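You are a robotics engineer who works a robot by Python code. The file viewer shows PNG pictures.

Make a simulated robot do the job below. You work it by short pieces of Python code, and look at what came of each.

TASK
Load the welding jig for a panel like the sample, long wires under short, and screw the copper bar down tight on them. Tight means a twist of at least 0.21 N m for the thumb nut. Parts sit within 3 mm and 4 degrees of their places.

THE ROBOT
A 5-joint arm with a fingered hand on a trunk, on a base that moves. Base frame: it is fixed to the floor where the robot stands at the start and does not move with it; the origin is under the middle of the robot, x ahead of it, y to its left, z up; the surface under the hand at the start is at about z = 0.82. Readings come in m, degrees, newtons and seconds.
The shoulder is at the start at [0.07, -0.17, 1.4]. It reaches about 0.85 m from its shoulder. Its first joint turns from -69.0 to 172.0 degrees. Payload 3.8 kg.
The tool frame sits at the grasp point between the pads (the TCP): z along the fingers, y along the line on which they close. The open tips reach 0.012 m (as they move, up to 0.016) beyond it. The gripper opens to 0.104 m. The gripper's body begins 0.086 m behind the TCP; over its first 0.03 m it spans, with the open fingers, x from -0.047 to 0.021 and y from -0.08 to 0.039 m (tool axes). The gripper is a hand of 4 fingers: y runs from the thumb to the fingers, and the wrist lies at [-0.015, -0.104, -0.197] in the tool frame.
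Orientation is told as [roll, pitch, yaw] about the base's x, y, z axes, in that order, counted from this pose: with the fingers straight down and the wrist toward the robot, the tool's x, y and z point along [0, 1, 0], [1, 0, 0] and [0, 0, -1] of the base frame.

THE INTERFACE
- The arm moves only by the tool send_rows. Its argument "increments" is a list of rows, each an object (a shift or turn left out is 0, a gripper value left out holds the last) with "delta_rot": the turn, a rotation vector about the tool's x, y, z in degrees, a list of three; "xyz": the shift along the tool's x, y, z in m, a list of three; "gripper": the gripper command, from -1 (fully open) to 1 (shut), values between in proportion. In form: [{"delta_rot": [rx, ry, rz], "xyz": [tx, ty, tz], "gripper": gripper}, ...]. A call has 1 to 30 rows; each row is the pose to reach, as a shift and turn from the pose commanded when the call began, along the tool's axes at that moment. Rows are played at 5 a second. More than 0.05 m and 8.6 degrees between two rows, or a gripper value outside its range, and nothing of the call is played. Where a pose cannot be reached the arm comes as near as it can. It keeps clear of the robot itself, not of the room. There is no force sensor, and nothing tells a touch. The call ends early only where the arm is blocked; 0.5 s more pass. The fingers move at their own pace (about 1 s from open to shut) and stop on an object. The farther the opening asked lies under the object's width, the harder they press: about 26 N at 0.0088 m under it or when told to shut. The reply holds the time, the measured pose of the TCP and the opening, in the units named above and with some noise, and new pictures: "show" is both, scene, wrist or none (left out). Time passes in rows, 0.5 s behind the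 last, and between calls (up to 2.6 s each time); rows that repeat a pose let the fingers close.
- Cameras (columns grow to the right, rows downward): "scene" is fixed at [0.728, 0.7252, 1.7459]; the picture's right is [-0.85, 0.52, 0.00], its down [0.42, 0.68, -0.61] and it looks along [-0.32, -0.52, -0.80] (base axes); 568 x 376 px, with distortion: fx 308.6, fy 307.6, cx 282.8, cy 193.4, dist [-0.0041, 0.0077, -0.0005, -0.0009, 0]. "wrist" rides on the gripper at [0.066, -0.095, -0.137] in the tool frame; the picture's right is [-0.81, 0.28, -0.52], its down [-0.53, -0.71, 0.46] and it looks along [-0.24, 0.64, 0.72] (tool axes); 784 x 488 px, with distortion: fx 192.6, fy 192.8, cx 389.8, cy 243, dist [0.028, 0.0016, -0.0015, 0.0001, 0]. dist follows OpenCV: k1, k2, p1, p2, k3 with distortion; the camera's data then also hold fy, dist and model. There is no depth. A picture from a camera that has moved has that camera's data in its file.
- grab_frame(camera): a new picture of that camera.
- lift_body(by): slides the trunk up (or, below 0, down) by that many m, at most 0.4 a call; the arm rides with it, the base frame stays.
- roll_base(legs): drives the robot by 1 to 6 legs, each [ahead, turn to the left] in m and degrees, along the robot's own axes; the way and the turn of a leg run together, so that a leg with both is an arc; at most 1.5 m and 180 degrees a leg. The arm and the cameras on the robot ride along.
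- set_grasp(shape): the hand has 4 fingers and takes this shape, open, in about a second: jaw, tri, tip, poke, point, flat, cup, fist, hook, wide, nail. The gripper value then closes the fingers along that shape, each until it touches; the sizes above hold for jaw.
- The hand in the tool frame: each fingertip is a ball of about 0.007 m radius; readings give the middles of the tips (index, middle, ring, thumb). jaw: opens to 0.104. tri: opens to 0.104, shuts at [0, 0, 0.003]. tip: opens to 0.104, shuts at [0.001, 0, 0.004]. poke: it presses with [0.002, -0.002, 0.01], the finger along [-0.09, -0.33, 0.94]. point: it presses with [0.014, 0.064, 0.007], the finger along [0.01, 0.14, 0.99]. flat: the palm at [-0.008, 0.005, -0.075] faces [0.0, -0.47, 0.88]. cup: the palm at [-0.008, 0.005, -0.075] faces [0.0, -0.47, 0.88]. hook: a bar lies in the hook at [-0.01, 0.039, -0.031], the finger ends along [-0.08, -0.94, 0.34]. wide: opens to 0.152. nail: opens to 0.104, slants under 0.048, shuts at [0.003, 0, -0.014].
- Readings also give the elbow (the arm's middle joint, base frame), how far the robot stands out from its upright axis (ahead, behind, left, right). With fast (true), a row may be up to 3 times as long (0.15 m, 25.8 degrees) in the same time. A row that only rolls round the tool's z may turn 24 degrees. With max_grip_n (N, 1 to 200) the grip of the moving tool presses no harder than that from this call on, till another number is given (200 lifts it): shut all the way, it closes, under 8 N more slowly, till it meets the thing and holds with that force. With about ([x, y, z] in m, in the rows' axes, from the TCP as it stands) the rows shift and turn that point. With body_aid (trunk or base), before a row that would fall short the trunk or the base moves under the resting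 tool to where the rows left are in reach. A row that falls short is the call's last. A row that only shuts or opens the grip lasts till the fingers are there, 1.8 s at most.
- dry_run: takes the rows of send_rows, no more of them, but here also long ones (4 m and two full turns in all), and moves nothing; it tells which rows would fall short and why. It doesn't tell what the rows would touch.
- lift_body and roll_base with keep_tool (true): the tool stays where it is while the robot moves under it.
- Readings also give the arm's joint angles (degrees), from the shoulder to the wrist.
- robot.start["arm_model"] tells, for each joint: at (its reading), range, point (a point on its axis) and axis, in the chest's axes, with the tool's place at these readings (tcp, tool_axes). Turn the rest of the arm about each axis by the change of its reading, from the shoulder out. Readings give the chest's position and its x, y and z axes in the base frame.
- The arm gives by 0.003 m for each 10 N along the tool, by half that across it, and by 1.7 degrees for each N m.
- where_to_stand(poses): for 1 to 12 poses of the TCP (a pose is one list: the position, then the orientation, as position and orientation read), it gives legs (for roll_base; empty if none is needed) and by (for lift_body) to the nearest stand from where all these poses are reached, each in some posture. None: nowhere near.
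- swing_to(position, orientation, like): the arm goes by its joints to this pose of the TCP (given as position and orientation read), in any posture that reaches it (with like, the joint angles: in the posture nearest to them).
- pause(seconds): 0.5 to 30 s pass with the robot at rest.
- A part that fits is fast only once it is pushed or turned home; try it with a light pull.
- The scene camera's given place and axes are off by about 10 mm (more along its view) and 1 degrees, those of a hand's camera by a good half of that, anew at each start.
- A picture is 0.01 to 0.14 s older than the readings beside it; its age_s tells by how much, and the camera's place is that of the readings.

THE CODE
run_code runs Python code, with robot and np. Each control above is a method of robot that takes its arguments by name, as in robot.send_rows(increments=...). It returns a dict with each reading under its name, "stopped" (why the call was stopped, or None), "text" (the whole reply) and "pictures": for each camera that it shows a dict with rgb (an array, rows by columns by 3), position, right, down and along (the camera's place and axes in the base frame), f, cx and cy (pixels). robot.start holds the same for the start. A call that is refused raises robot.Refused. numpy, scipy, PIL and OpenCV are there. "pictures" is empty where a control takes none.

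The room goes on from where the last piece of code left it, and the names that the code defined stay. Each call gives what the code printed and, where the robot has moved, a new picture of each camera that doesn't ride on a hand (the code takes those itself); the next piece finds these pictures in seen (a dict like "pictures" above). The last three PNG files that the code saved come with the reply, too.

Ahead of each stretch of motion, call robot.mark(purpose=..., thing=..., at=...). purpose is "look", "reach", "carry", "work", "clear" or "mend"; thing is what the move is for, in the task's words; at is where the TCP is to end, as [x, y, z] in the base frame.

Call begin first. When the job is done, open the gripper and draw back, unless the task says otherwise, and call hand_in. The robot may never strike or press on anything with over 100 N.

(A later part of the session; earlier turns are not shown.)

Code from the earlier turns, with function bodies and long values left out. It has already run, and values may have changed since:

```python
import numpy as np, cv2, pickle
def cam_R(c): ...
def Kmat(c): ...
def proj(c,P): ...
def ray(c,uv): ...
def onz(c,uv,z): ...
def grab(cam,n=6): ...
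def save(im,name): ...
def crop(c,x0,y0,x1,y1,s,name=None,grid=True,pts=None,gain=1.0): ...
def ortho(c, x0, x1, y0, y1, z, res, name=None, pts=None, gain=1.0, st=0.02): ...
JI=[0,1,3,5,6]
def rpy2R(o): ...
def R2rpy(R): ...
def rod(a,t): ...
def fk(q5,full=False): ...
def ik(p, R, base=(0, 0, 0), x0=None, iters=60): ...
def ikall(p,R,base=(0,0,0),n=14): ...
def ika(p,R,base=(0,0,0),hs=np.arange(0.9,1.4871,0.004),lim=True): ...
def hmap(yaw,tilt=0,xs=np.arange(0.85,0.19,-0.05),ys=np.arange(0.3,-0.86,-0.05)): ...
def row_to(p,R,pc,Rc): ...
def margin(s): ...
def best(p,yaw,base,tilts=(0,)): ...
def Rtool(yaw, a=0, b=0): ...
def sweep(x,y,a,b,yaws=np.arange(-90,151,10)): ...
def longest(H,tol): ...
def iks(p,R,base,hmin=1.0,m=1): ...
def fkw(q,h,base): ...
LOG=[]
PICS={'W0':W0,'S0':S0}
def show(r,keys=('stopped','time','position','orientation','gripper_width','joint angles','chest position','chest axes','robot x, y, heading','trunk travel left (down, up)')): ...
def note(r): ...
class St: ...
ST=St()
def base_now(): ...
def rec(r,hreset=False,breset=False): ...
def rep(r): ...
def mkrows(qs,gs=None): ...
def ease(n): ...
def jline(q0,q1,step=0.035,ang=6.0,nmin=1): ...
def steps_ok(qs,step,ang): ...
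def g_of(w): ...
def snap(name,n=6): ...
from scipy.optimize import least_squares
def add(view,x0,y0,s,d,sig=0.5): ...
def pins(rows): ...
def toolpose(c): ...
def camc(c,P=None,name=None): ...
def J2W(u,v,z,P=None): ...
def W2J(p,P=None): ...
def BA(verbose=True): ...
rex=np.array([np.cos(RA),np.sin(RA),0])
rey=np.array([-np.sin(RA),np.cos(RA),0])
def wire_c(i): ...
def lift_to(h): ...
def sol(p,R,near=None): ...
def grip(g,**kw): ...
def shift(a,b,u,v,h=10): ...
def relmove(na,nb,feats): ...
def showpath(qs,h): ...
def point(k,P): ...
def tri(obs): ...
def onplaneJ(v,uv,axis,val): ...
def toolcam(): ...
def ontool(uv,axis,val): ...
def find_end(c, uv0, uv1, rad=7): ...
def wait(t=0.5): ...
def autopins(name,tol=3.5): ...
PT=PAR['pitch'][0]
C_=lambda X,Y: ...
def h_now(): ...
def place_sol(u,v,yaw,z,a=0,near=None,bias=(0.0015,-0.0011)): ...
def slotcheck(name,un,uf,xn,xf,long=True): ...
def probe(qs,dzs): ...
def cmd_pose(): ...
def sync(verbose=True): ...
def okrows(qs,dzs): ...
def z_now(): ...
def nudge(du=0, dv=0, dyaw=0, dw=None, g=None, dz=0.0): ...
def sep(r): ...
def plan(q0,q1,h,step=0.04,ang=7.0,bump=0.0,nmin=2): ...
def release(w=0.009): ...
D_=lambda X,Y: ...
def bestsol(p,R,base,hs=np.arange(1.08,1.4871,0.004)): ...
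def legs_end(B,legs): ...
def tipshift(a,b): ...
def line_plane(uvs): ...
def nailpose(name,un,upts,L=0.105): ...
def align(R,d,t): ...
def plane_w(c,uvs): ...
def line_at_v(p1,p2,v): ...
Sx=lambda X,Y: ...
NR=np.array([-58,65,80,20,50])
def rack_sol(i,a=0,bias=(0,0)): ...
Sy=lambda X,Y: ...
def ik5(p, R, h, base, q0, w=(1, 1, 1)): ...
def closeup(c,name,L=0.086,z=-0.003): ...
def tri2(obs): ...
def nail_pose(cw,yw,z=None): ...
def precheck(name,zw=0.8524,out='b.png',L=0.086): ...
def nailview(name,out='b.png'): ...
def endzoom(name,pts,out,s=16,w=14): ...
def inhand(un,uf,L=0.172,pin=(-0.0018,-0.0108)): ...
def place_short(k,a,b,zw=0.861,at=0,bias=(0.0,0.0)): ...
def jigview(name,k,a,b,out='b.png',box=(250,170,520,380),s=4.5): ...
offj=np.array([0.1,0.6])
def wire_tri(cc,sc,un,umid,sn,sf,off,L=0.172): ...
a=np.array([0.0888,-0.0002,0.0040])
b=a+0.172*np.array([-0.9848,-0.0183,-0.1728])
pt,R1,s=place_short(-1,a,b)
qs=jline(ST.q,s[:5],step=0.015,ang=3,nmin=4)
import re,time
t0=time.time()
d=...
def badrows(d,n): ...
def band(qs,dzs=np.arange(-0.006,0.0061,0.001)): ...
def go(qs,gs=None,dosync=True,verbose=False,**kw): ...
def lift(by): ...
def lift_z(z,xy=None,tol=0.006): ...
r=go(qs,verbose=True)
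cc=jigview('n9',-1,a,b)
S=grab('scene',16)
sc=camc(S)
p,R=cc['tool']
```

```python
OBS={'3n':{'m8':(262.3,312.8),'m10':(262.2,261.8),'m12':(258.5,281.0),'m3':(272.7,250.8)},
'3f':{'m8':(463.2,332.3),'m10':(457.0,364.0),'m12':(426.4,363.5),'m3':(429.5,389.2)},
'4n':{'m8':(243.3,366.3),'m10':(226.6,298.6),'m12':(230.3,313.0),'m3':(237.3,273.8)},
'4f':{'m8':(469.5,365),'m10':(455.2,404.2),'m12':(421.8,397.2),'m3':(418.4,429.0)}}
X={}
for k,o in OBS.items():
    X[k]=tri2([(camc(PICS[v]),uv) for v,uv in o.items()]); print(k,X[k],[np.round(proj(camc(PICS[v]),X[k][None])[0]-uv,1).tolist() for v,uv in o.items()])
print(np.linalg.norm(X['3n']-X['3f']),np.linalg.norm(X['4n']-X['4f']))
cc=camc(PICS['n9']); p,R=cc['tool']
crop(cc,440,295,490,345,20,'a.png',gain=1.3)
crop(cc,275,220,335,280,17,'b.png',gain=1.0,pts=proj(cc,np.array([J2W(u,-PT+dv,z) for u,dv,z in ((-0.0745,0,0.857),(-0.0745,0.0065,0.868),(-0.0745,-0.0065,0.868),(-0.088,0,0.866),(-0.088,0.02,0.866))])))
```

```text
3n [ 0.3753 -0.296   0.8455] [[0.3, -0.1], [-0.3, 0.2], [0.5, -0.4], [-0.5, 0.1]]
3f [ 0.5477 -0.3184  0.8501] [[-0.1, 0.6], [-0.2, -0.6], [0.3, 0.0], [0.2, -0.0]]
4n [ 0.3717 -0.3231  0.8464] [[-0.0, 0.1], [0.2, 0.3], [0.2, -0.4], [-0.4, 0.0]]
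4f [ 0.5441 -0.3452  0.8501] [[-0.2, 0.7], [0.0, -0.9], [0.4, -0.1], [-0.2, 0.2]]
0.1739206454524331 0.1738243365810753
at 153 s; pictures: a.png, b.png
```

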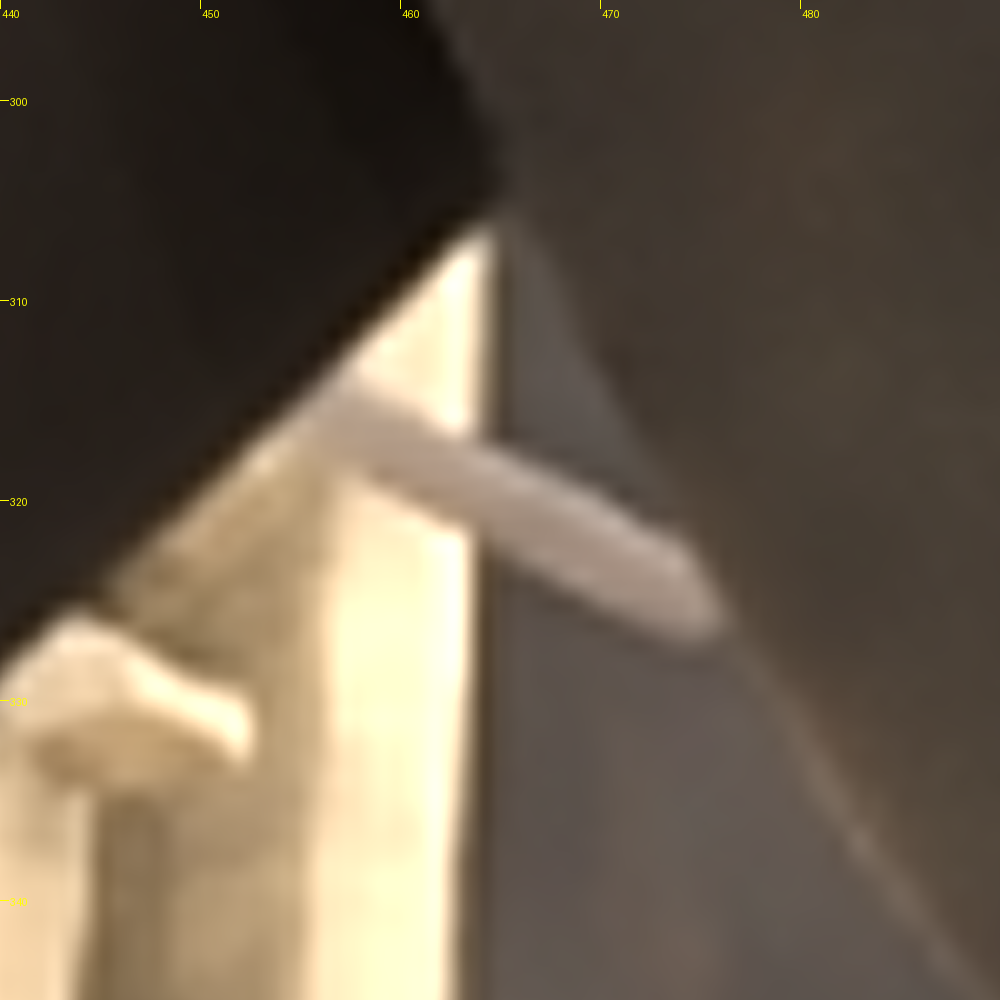

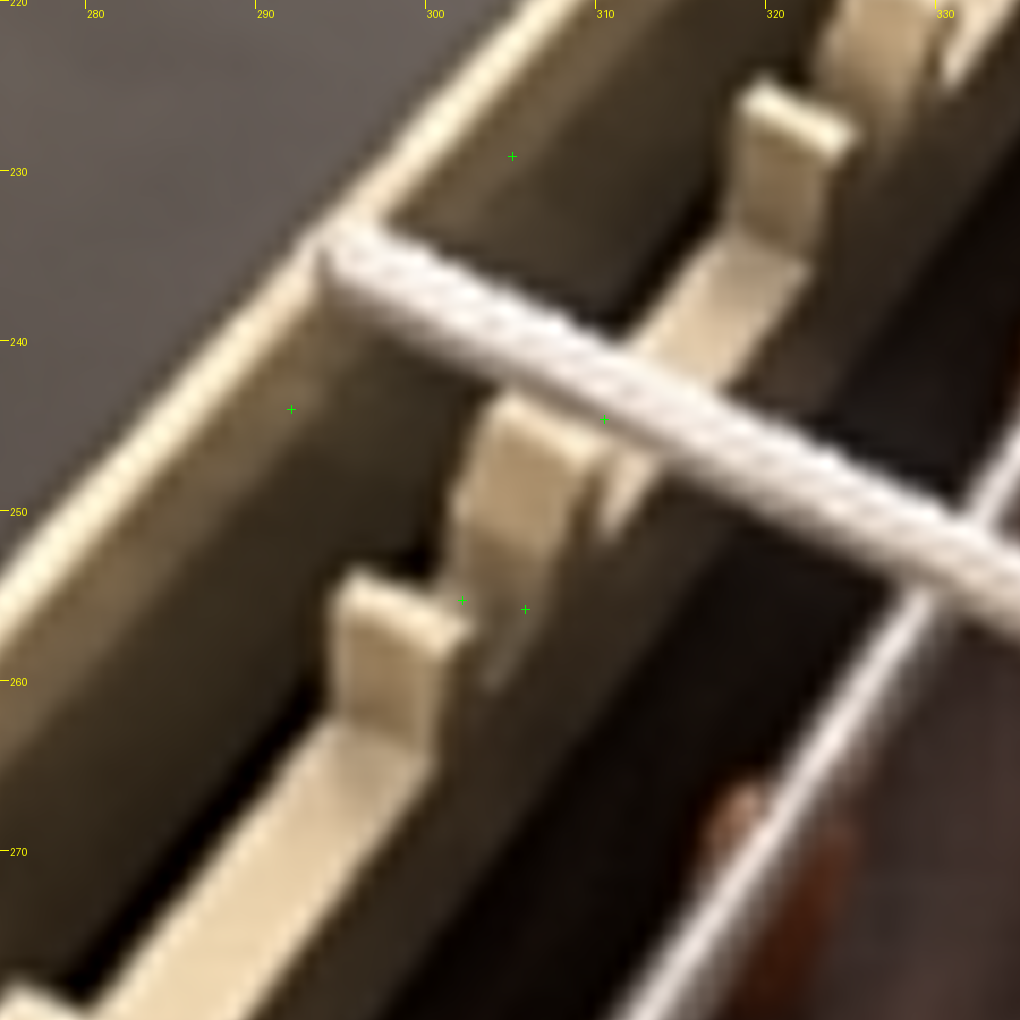

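```python
r=lift(-0.0215); print(r['fingertips'])
cc=jigview('n10',-1,a,b)
```

```text
t 153.7 stop None pos [0.4965, -0.054, 0.8518] ori [10.0, 0.1, 83.7] w 0.0001 h 1.261
   meas-cmd mm [ 1.  -0.6 -0.8] deg [-0.18  0.07 -0.18] dq [-0.08 -0.03  0.   -0.15  0.1 ]
[[0.0048, 0.0039, -0.0131], [-0.0079, -0.0032, -0.0567], [-0.0248, -0.005, -0.0637], [0.0026, -0.0092, -0.015]]
tcp [ 0.0034 -0.0368  0.8511] ends [-0.0847 -0.0383  0.8626] [ 0.0873 -0.0389  0.8625] slot v -0.03816758927247746
at 154 s; pictures: scene, b.png
```

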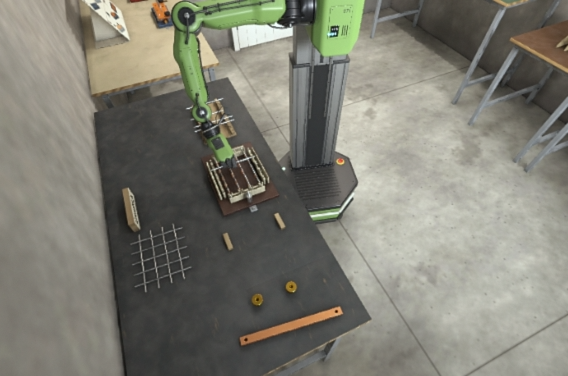

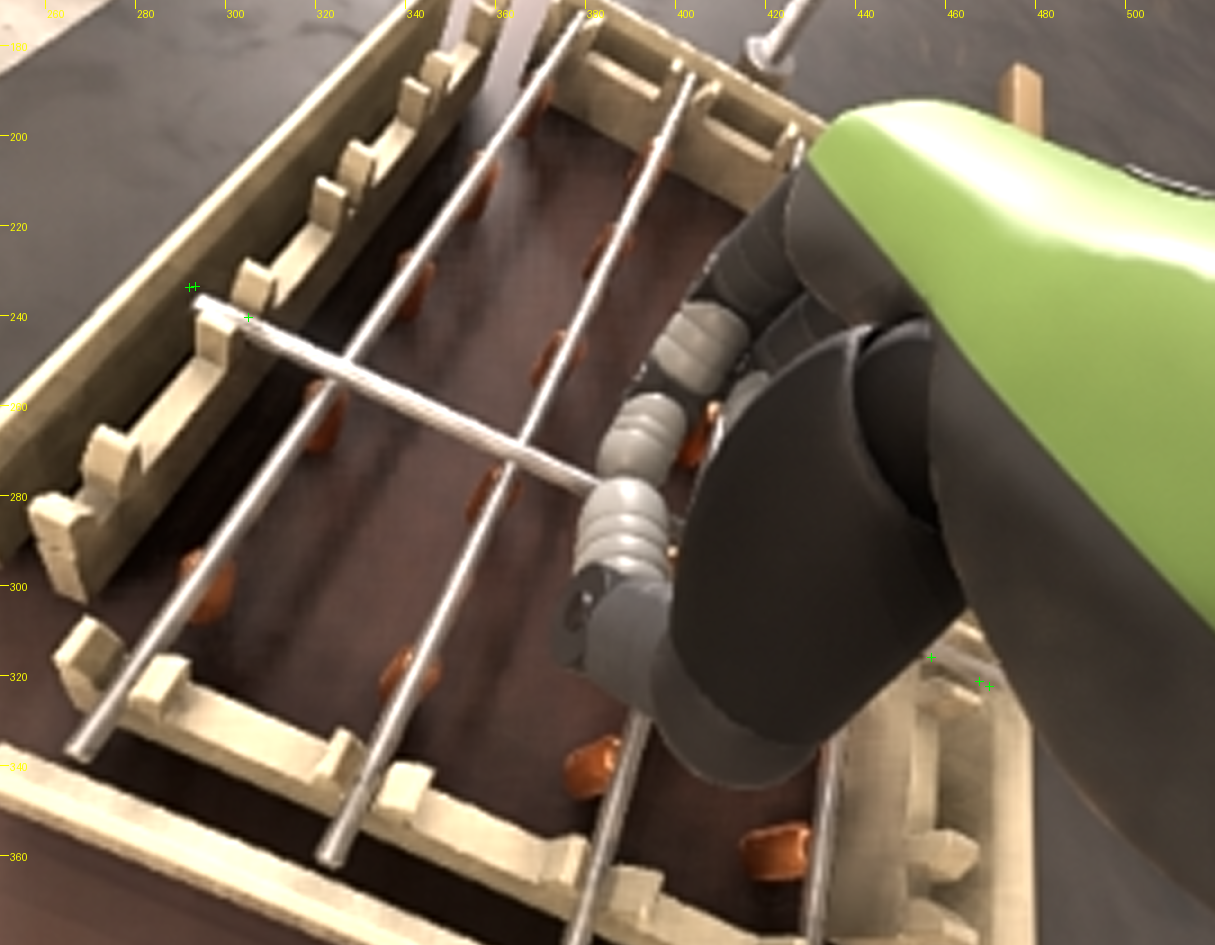

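```python
p,R=cc['tool']
crop(cc,440,295,495,350,18,'a.png',gain=1.2,pts=proj(cc,np.array([J2W(u,-PT+dv,z) for u,dv,z in ((0.0745,0.0065,0.868),(0.0745,-0.0065,0.868),(0.0895,-0.02,0.863),(0.093,-0.02,0.867))])))
crop(cc,270,210,330,270,17,'b.png',gain=1.1,pts=proj(cc,np.array([J2W(u,-PT+dv,z) for u,dv,z in ((-0.0745,0,0.857),(-0.0745,0.0065,0.868),(-0.0745,-0.0065,0.868),(-0.0895,0,0.863),(-0.093,0.0,0.867))])))
for z in (0.858,0.860,0.862): print(W2J(onz(cc,(294,237),z)[0]))
```

```text
[-0.0844 -0.0382  0.858 ]
[-0.0836 -0.0394  0.86  ]
[-0.0829 -0.0405  0.862 ]
at 154 s; pictures: a.png, b.png
```

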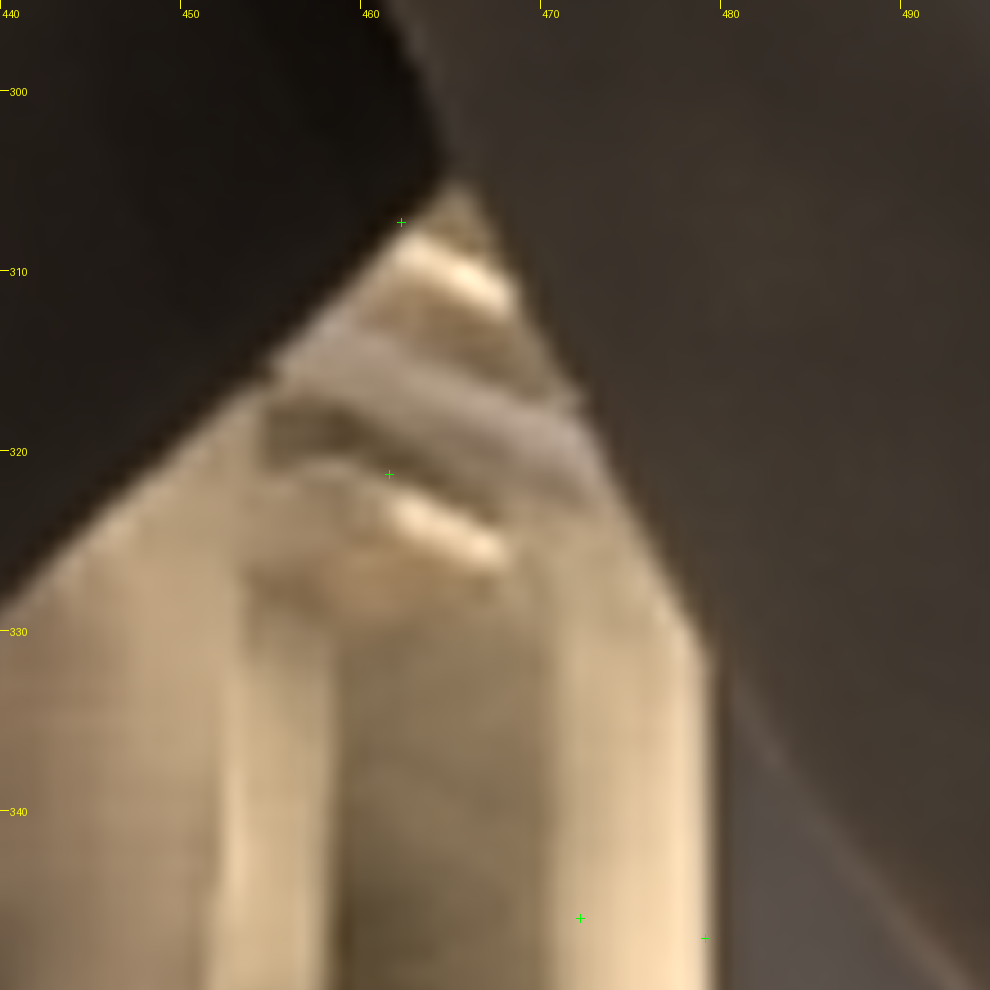

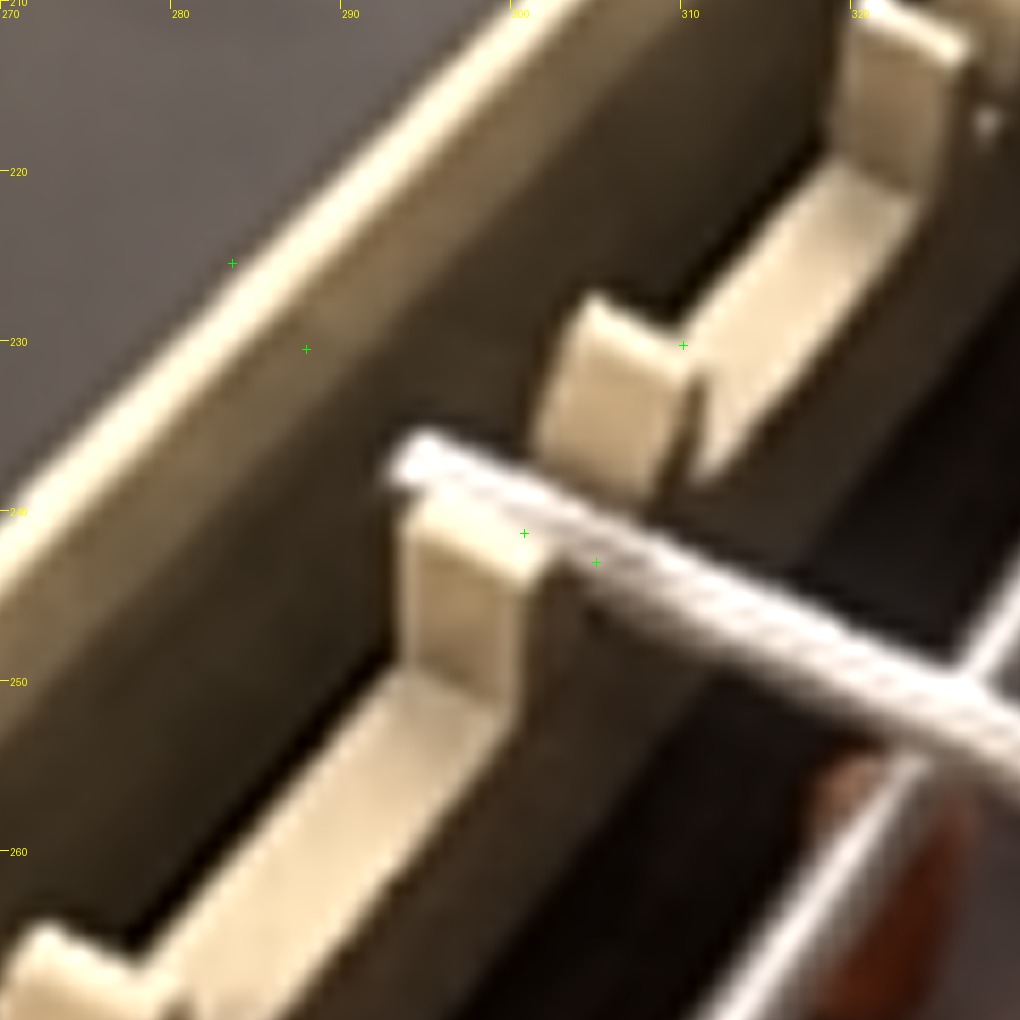

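```python
def shift5(dw,dR=np.eye(3),w=(0.3,1,1)):
    # shift at a fixed trunk; a little turn about the wire's axis takes up the difference
    B=base_now(); h=h_now(); p,R=fkw(ST.q,h,B)
    q,e=ik5(p+np.array(dw),dR@R,h,B,ST.q,w=w); print('   turn off',np.round(e,2)); return q
eu=J2W(1,0,0)-J2W(0,0,0); ev=J2W(0,1,0)-J2W(0,0,0); ez=np.array([0,0,1.])
q=shift5(-0.003*eu-0.0015*ez)
r=go([ST.q+(q-ST.q)*0.6,q],verbose=True)
cc=jigview('n11',-1,a,b,box=(270,200,500,350),s=5)
```

```text
turn off [-0.03 -0.35  0.2 ]
   mid [-0.5 -0.5] wid [8 8]
   dz -0.0005 min band 8
t 154.3 stop None pos [0.4928, -0.0536, 0.8509] ori [9.9, 0.1, 83.7] w 0.0001 h 1.26
   meas-cmd mm [ 0.3 -0.5 -0.1] deg [-0.15  0.32  0.03] dq [-0.05  0.13 -0.21  0.46  0.21]
tcp [-0.0006 -0.0367  0.8498] ends [-0.0888 -0.0383  0.8611] [ 0.0833 -0.0388  0.8613] slot v -0.03816758927247746
at 154 s; pictures: scene, b.png
```

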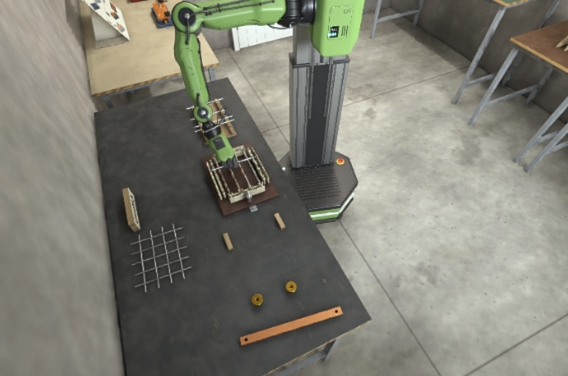

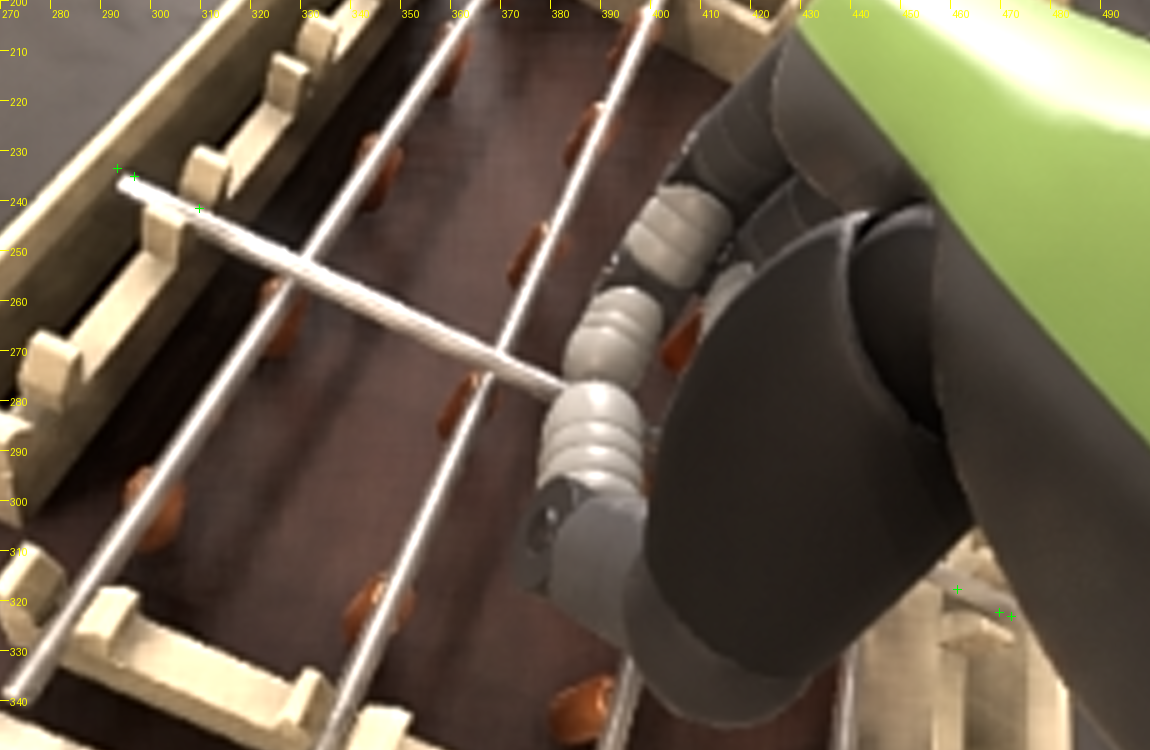

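```python
robot.mark(purpose='clear',thing='short wire 1',at=list(map(float,J2W(0,-PT,0.89))))
r=grip(g_of(0.011))
cc=jigview('n12',-1,a,b,box=(270,200,500,350),s=5)
```

```text
t 155.6 stop None pos [0.4916, -0.0533, 0.8516] ori [9.9, 0.1, 83.8] w 0.0111 h 1.2599
   meas-cmd mm [-0.9 -0.2  0.6] deg [-0.15  0.32  0.13] dq [-0.05  0.13 -0.11  0.46  0.21]
   tips [[0.0034, 0.0125, -0.014], [-0.0079, -0.0035, -0.0489], [-0.0252, -0.0072, -0.0564], [0.0037, -0.0131, -0.015]]
tcp [-0.0012 -0.036   0.8505] ends [-0.0894 -0.0376  0.8618] [ 0.0826 -0.0379  0.862 ] slot v -0.03816758927247746
at 156 s; pictures: scene, b.png
```

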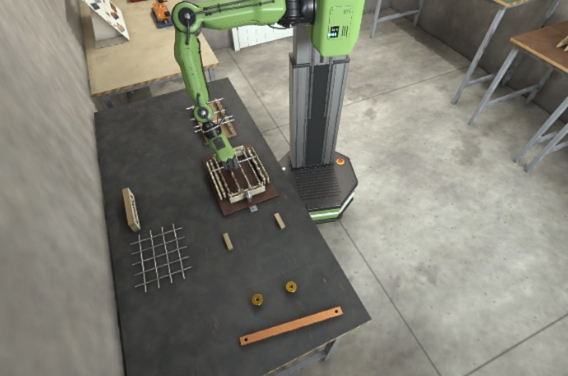

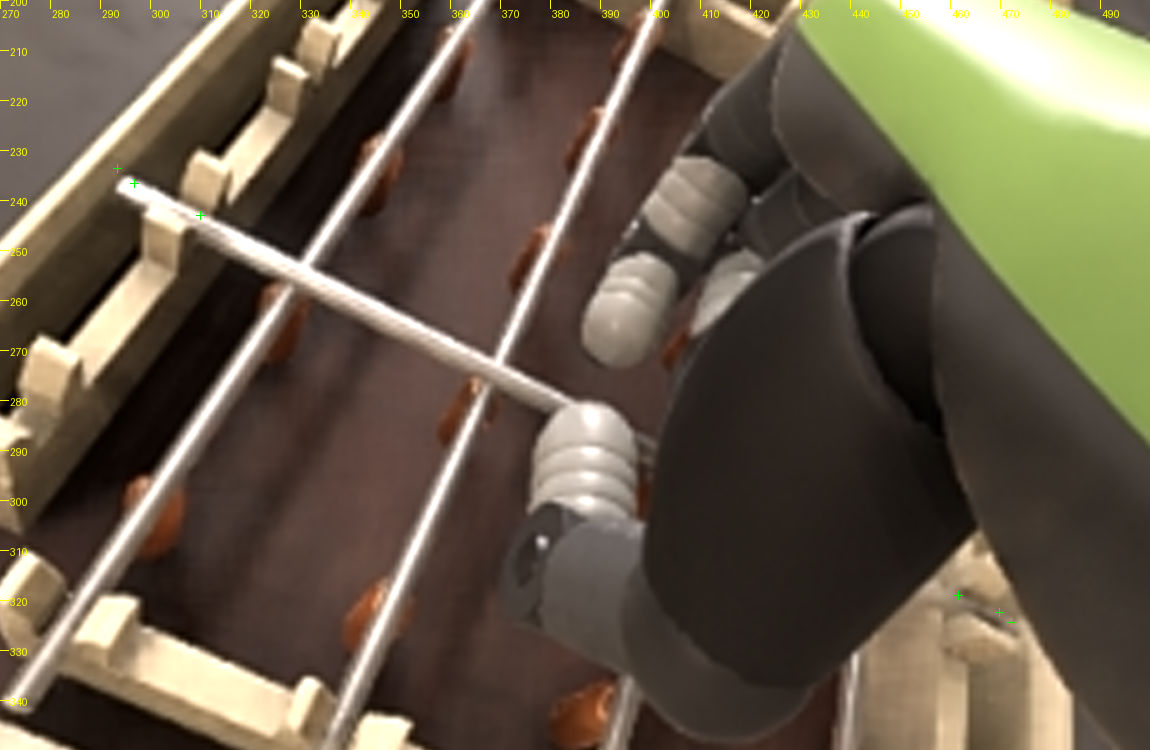

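```python
DW=np.array([0.9829,0.0262,0.1822]); MW=np.array([0.0025,-0.0015,-0.0110]); LW=0.174
RC={3:(X['3n']+X['3f'])/2,4:(X['4n']+X['4f'])/2}
for i in (6,9): RC[i]=RC[4]-(i-4)*0.0269*rey
for i in RC: RC[i][2]=0.8482; print(i,RC[i],wire_c(i))
def pick_pose(i,at=4,deep=0.0008):
    R1=align(Rtool(82.85,at),DW,-rex); p=RC[i]-R1@MW-[0,0,deep]; return p,R1
for i in (3,4,6,9):
    for at in (0,4):
        p_,R_=pick_pose(i,at); 
        try: print(i,at,p_,np.round(R2rpy(R_),1),sol(p_,R_,NR))
        except Exception as e: print(i,at,'none')
aN,bN=MW+DW*LW/2,MW-DW*LW/2
for k in (-2,0,1,2): print(k,place_short(k,aN,bN)[2])
```

```text
3 [ 0.4615 -0.3072  0.8482] [ 0.4614 -0.3085  0.8524]
4 [ 0.4579 -0.3341  0.8482] [ 0.4579 -0.3355  0.8524]
6 [ 0.4512 -0.3875  0.8482] [ 0.4516 -0.3876  0.8524]
9 [ 0.4412 -0.4676  0.8482] [ 0.4414 -0.4679  0.8524]
3 0 [ 0.4621 -0.3057  0.8361] [10.5 -0.1 84.4] [-63.2038  68.6149  75.1503  34.6983  59.6115   1.3636]
3 4 none
4 0 [ 0.4585 -0.3327  0.8361] [10.5 -0.1 84.4] [-64.0366  66.5016  71.9964  38.17    57.3624   1.3671]
4 4 none
6 0 none
6 4 none
9 0 none
9 4 none
-2 [-54.6266  93.2095  93.2318  15.2156  85.6134   1.2853]
0 [-50.3898 105.5183  94.9204  14.2211  98.6096   1.224 ]
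1 [-47.8833 112.2014  94.3147  15.6388 105.7004   1.1856]
2 [-44.9821 119.1675  92.4454  18.7682 113.1399   1.1394]
at 156 s; pictures: none, as the robot has not moved
```

```python
def pick_pose(i,at=4,roll=0,deep=0.0008):
    R1=rod(rey,-np.radians(roll))@Rtool(82.85+1.0,at); p=RC[i]-R1@MW-[0,0,deep]; return p,R1
for i in (3,4,6,9):
    for at,roll in ((0,0),(2,0),(4,0),(0,5),(3,5),(-2,0)):
        p_,R_=pick_pose(i,at,roll); 
        try: print(i,at,roll,p_,np.round(R2rpy(R_),1),sol(p_,R_,NR))
        except Exception as e: print(i,at,roll,'none')
```

```text
3 0 0 [ 0.4641 -0.306   0.8364] [ 0.   0.  83.8] [-59.4622  62.0139  78.0286  23.162   48.2274   1.3944]
3 2 0 [ 0.4641 -0.3064  0.8364] [ 0.   2.  83.8] [-60.8119  63.7615  79.859   20.634   49.7178   1.3921]
3 4 0 [ 0.4641 -0.3068  0.8363] [ 0.   4.  83.8] [-62.1818  65.6026  81.6105  18.1968  51.3117   1.3896]
3 0 5 [ 0.4651 -0.3061  0.8367] [-5.   0.1 83.8] [-56.9552  58.1232  78.3357  18.7177  41.7194   1.4096]
3 3 5 [ 0.465  -0.3067  0.8366] [-5.   3.1 83.6] [-59.0005  60.7189  81.4688  14.4278  44.1001   1.4049]
3 -2 0 [ 0.4642 -0.3056  0.8365] [ 0.  -2.  83.8] [-58.1298  60.358   76.125   25.7737  46.8388   1.3965]
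4 0 0 [ 0.4606 -0.3329  0.8364] [ 0.   0.  83.8] [-59.9639  59.8234  74.3123  27.1221  45.9936   1.4003]
4 2 0 [ 0.4605 -0.3333  0.8364] [ 0.   2.  83.8] [-61.3069  61.4161  76.254   24.4668  47.3316   1.3983]
4 4 0 [ 0.4605 -0.3337  0.8363] [ 0.   4.  83.8] [-62.6676  63.0986  78.125   21.8924  48.7697   1.3962]
4 0 5 [ 0.4615 -0.333   0.8367] [-5.   0.1 83.8] [-57.2794  55.9543  74.2473  22.9824  39.5335   1.4168]
4 3 5 [ 0.4615 -0.3336  0.8366] [-5.   3.1 83.6] [-59.2976  58.2743  77.5268  18.5204  41.6421   1.4128]
4 -2 0 [ 0.4606 -0.3325  0.8365] [ 0.  -2.  83.8] [-58.6353  58.318   72.3056  29.8508  44.7531   1.402 ]
6 0 0 [ 0.4539 -0.3863  0.8364] [ 0.   0.  83.8] [-60.8464  56.2001  66.4448  35.4573  42.2938   1.406 ]
6 2 0 [ 0.4538 -0.3867  0.8364] [ 0.   2.  83.8] [-62.1833  57.514   68.5828  32.5834  43.3572   1.4049]
6 4 0 [ 0.4538 -0.3871  0.8363] [ 0.   4.  83.8] [-63.5322  58.9082  70.662   29.7746  44.5118   1.4035]
6 0 5 [ 0.4548 -0.3864  0.8367] [-5.   0.1 83.8] [-57.8369  52.4715  65.7148  31.8408  36.0216   1.4246]
6 3 5 [ 0.4548 -0.387   0.8366] [-5.   3.1 83.6] [-59.8142  54.3153  69.2406  27.0933  37.6598   1.4224]
6 -2 0 [ 0.4539 -0.3859  0.8365] [ 0.  -2.  83.8] [-59.5186  54.9633  64.2509  38.3913  41.3183   1.4067]
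9 0 0 [ 0.4438 -0.4664  0.8364] [ 0.   0.  83.8] [-61.9289  52.1484  53.349   49.1869  38.1483   1.3984]
9 2 0 [ 0.4438 -0.4668  0.8364] [ 0.   2.  83.8] [-63.272   53.106   55.7863  45.9997  38.8595   1.3992]
9 4 0 [ 0.4438 -0.4671  0.8363] [ 0.   4.  83.8] [-64.6186  54.1308  58.1663  42.8699  39.6493   1.3995]
9 0 5 [ 0.4448 -0.4665  0.8367] [-5.   0.1 83.8] [-58.4893  48.774   51.7857  46.1838  32.2899   1.4193]
9 3 5 [ 0.4447 -0.4671  0.8366] [-5.   3.1 83.6] [-60.4333  50.0426  55.6825  41.031   33.3594   1.4204]
9 -2 0 [ 0.4439 -0.466   0.8365] [ 0.  -2.  83.8] [-60.5862  51.2555  50.8542  52.4291  37.5136   1.3972]
at 156 s; pictures: none, as the robot has not moved
```

```python
pp3,Rp3=pick_pose(3,3); s=sol(pp3,Rp3,NR); print(s)
robot.mark(purpose='reach',thing='short wire 3',at=list(map(float,pp3)))
r=lift(s[5]+0.025-h_now())
c=snap('o1'); crop(camc(c),230,200,520,420,4,'a.png',gain=1.1)
qs=jline(ST.q,s[:5],step=0.04,ang=6.0)
for q in qs[::2]: print(fkw(q,h_now(),base_now())[0])
r=go(qs,verbose=True)
def precheck(name,out='b.png',zw=0.8482):
    c=snap(name); cc=camc(c); p,R=cc['tool']
    p0=p+R@MW; p0[2]=zw
    crop(cc,250,200,480,380,5,out,pts=proj(cc,np.array([p0-rex*x for x in (0.087,0.06,0.04,0.02,-0.06,-0.087)])),gain=1.15); return cc
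cc=precheck('o2'); print(cc['tool'][0]-pp3)
```

```text
[-61.4941  64.6703  80.7452  19.4033  50.5017   1.3909]
t 158.0 stop None pos [0.4918, -0.0537, 1.0048] ori [9.9, 0.1, 83.7] w 0.0113 h 1.416
   meas-cmd mm [-0.7 -0.7 -2.1] deg [-0.15  0.32  0.03] dq [-0.05 -0.07  0.09  0.16  0.01]
[ 0.4956 -0.0665  0.9971]
[ 0.5014 -0.1103  0.967 ]
[ 0.5002 -0.1701  0.9301]
[ 0.4886 -0.2345  0.8952]
[ 0.4714 -0.2885  0.8696]
   mid [-1.  -1.5  0.  -1.  -1.  -0.5 -1.   0.   0.5  0. ] wid [7 6 7 7 7 6 7 7 8 7]
   dz 0.0001 min band 6
t 160.5 stop None pos [0.4637, -0.308, 0.8601] ori [0.1, 3.2, 83.7] w 0.0113 h 1.4165
   meas-cmd mm [-0.4 -1.5 -1.7] deg [-0.19  0.12 -0.16] dq [-0.21 -0.07  0.15 -0.2   0.2 ]
[-0.0006 -0.0008  0.0238]
at 160 s; pictures: scene, a.png, b.png
```

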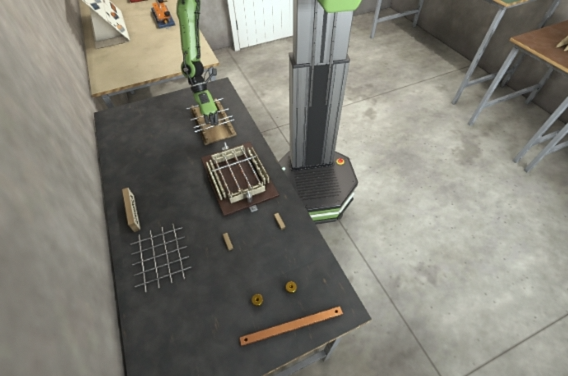

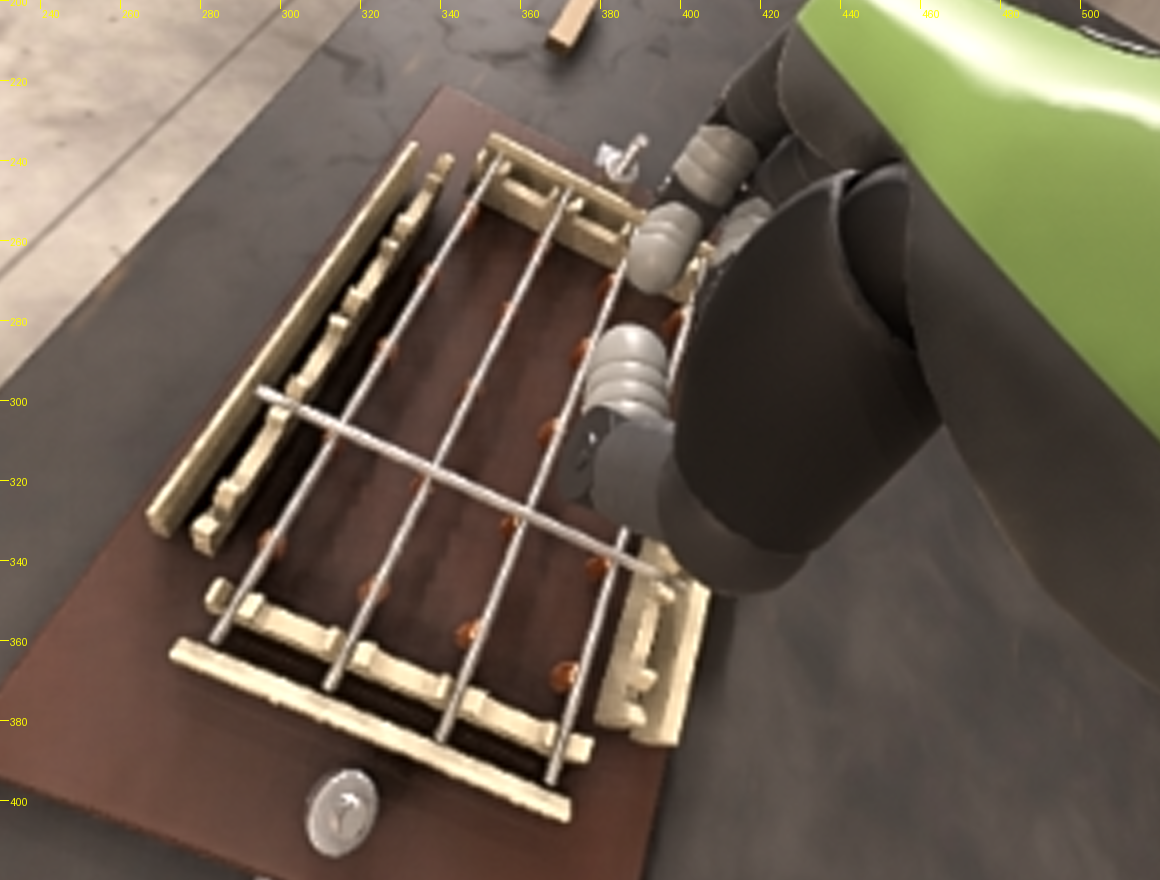

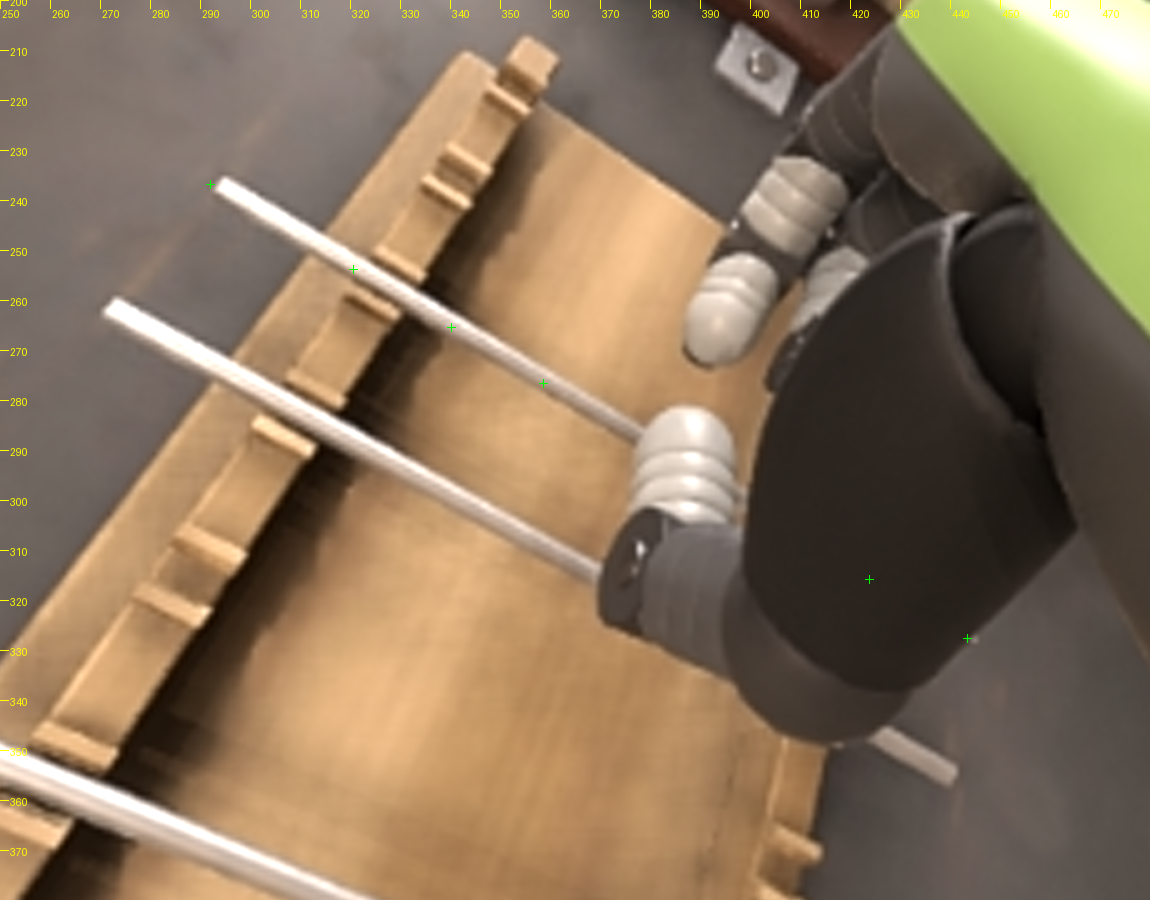

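```python
r=lift_z(0.8368,pp3)
r=grip(1,max_grip_n=5)
cc=nailview('o3','a.png'); print(cc['tool'][0])
```

```text
t 161.5 stop None pos [0.4616, -0.3066, 0.8366] ori [0.0, 3.2, 83.6] w 0.0113 h 1.3916
   meas-cmd mm [-2.5 -0.1 -1.1] deg [-0.2   0.02 -0.25] dq [-0.11 -0.17  0.15 -0.4   0.1 ]
t 162.6 stop None pos [0.4619, -0.3063, 0.8366] ori [0.1, 3.2, 83.6] w 0.0 h 1.3915
   meas-cmd mm [-2.2  0.2 -1. ] deg [-0.19  0.12 -0.26] dq [-0.11 -0.07  0.25 -0.4   0.2 ]
   tips [[0.0034, 0.006, -0.0143], [-0.0083, -0.0041, -0.0485], [-0.0249, -0.0068, -0.0573], [0.0019, -0.0095, -0.0157]]
[ 0.4618 -0.3066  0.8363]
at 163 s; pictures: scene, a.png
```

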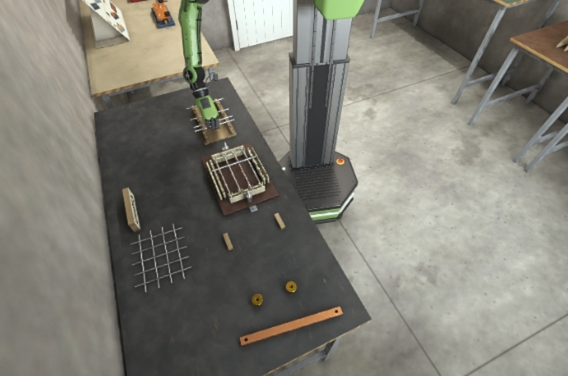

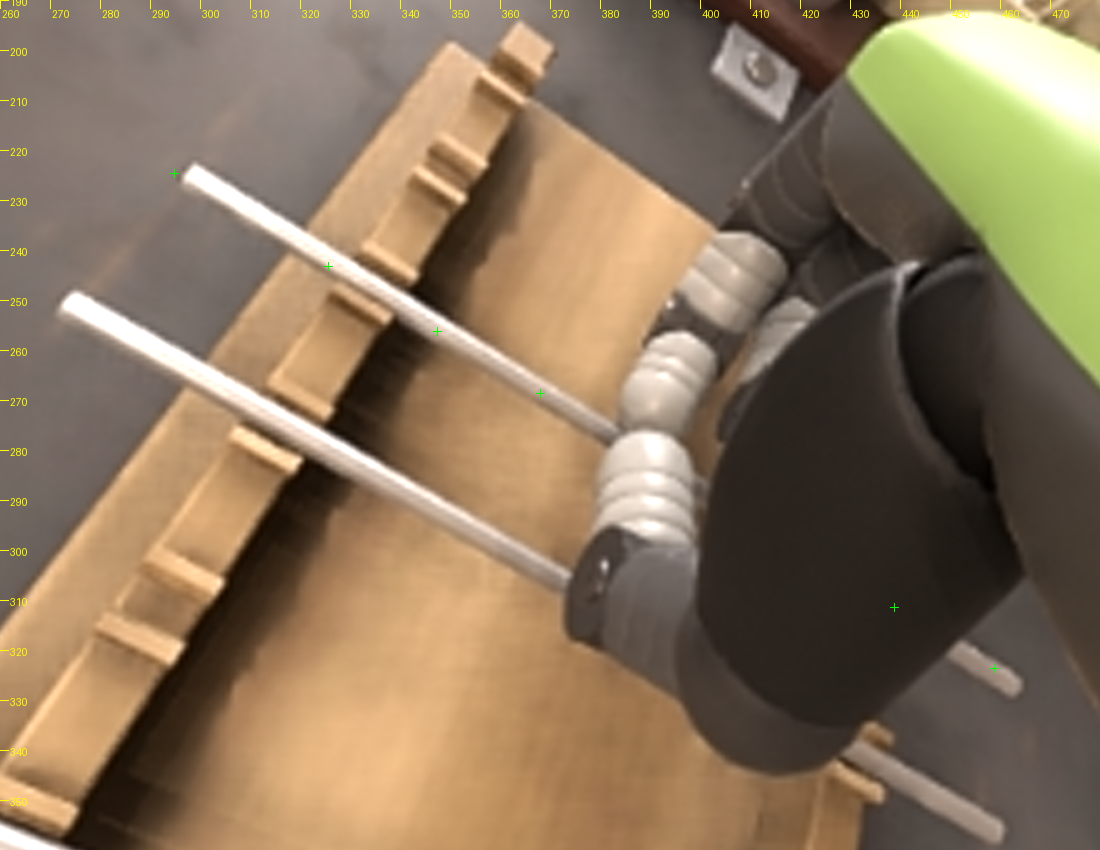

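```python
robot.mark(purpose='carry',thing='short wire 3',at=list(map(float,J2W(0,2*PT,0.85))))
r=lift(0.042); print(r['fingertips'])
cc=nailview('o4','b.png')
S=grab('scene',16); PICS['S14']=S; sc=camc(S); p,R=cc['tool']
crop(sc,180,98,240,135,18,'a.png',gain=1.1,pts=proj(sc,np.array([p+R@aN,p+R@bN,RC[4]+0.087*rex,RC[4]-0.087*rex])))
```

```text
t 163.7 stop None pos [0.4638, -0.3075, 0.8787] ori [0.1, 3.2, 83.7] w 0.0 h 1.434
   meas-cmd mm [-0.3 -1.  -1.1] deg [-0.19  0.12 -0.16] dq [-0.21  0.03  0.25 -0.4   0.2 ]
[[0.0041, 0.0049, -0.0126], [-0.0077, -0.0024, -0.056], [-0.025, -0.0057, -0.0643], [0.0029, -0.0097, -0.016]]
at 164 s; pictures: scene, b.png, a.png
```

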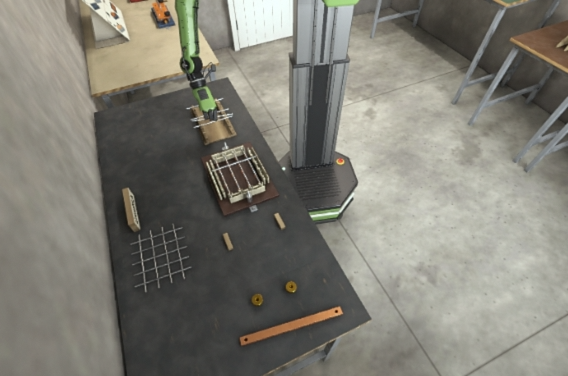

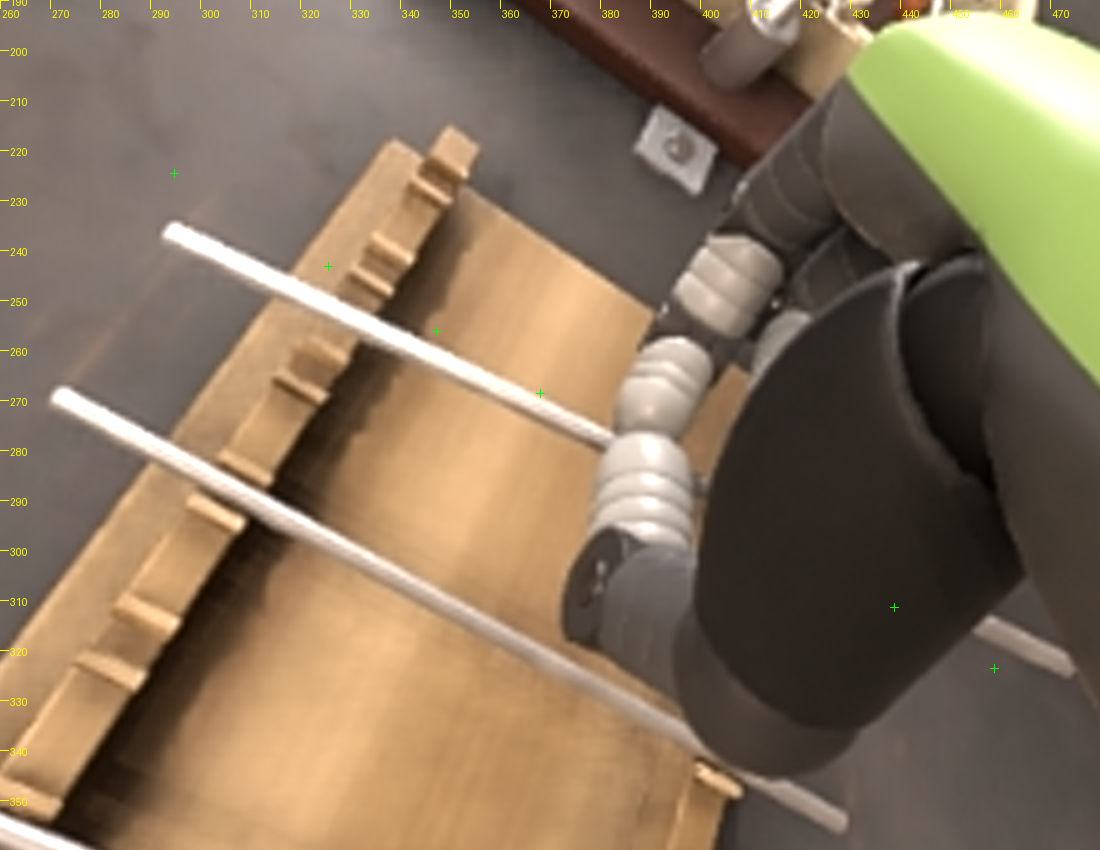

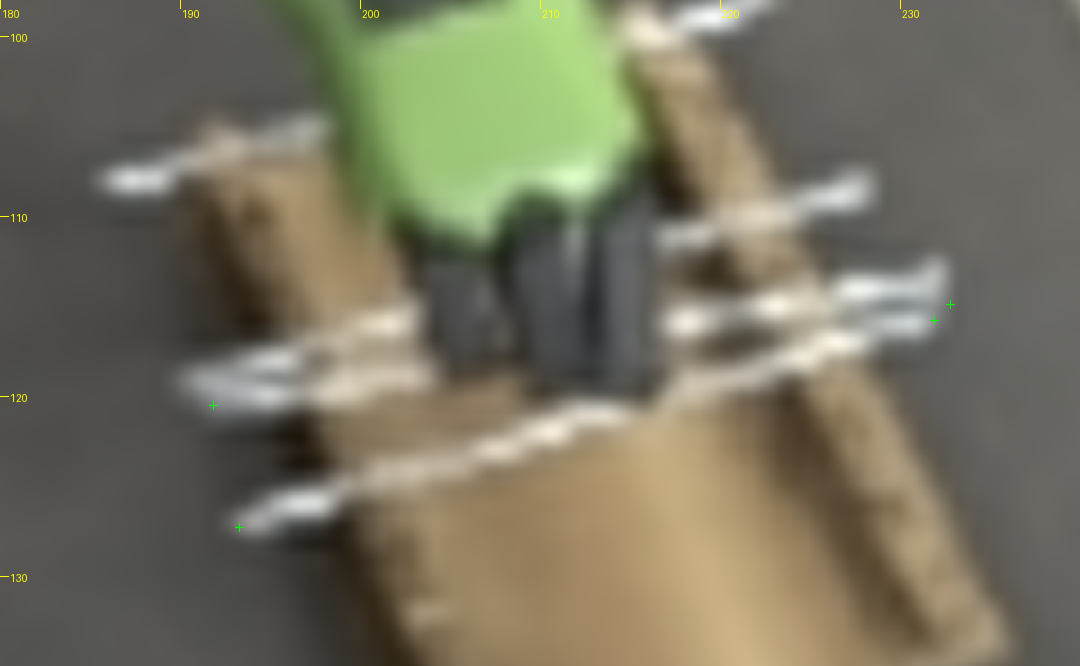

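```python
def inhand(un,uf,L=0.174,pin=(-0.0018,-0.0112),pitch=11.0):
    c=toolcam(); o=c['position']; dn,df=ray(c,un)[0],ray(c,uf)[0]
    def f(t):
        a,b=o+dn*t[0],o+df*t[1]; m=a+(b-a)*(a[0]-0.0035)/(a[0]-b[0])
        return [(np.linalg.norm(a-b)-L)/0.001,(m[1]-pin[0])/0.001,(m[2]-pin[1])/0.001,(np.degrees(np.arcsin((a[2]-b[2])/L))-pitch)/0.7]
    r=least_squares(f,[0.16,0.22]); a,b=o+dn*r.x[0],o+df*r.x[1]
    print('near',a,'far',b,'mid',(a+b)/2,'pitch',round(np.degrees(np.arcsin((a[2]-b[2])/L)),1),'yaw',round(np.degrees(np.arcsin((a[1]-b[1])/L)),1),np.round(r.fun,1)); return a,b
inhand((294.3,234.8),(475.2,324.5))
a,b=inhand((293.7,235.8),(474.3,323))
wire_tri(cc,sc,(293.7,235.8),(474.3,323),(232.3,113.2),(191.3,120.2),np.array([0.2,0.1]))
pt,R1,s=place_short(2,a,b); print(pt,s)
qs=jline(ST.q,s[:5],step=0.04,ang=6.0); print(len(qs))
sync(); dzs,OK=band(qs); print(OK.astype(int))
```

```text
near [ 0.088  -0.0002  0.0049] far [-0.0834 -0.0044 -0.029 ] mid [ 0.0023 -0.0023 -0.012 ] pitch 11.2 yaw 1.4 [ 0.7 -0.5 -0.6  0.3]
near [ 0.0878 -0.0011  0.0052] far [-0.0831 -0.003  -0.0283] mid [ 0.0024 -0.0021 -0.0116] pitch 11.1 yaw 0.6 [ 0.2 -0.3 -0.1  0.1]
len 0.17451886286425608 near [ 0.088  -0.0037  0.0001] far [-0.0841 -0.0033 -0.0289] mid [ 0.0019 -0.0035 -0.0144] yaw,pitch [-0.1414  9.5865]
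  jig [-0.086  -0.2971  0.8786] [ 0.086  -0.2924  0.9072]
[0.5078 0.0607 0.8492] [-44.9294 119.1495  92.4726  18.661  114.1752   1.1383]
15
   sync mm [-0.8 -0.5 -1.1] [-0.08  0.05  0.  ]
[[0 0 0 0 0 0 0 0 0 0 0 1 1 1 1]
 [0 0 0 0 0 0 0 0 0 0 1 1 1 1 1]
 [1 1 0 1 1 1 1 0 0 1 1 1 1 1 1]
 [1 1 1 1 1 1 1 1 0 1 1 1 1 1 1]
 [1 1 1 1 1 1 1 1 1 1 1 1 1 1 1]
 [1 1 1 1 1 1 1 1 1 1 1 1 1 1 1]
 [1 1 1 1 1 1 1 1 1 1 1 1 1 1 1]
 [1 1 1 1 1 1 1 1 1 1 1 1 1 1 1]
 [1 1 1 1 1 1 1 1 1 1 1 1 1 1 1]
 [0 0 1 0 0 0 0 1 1 1 0 1 0 1 1]
 [0 0 0 0 0 0 0 0 1 0 0 0 0 0 1]
 [0 0 0 0 0 0 0 0 0 0 0 0 0 0 0]
 [0 0 0 0 0 0 0 0 0 0 0 0 0 0 0]]
at 164 s; pictures: scene
```

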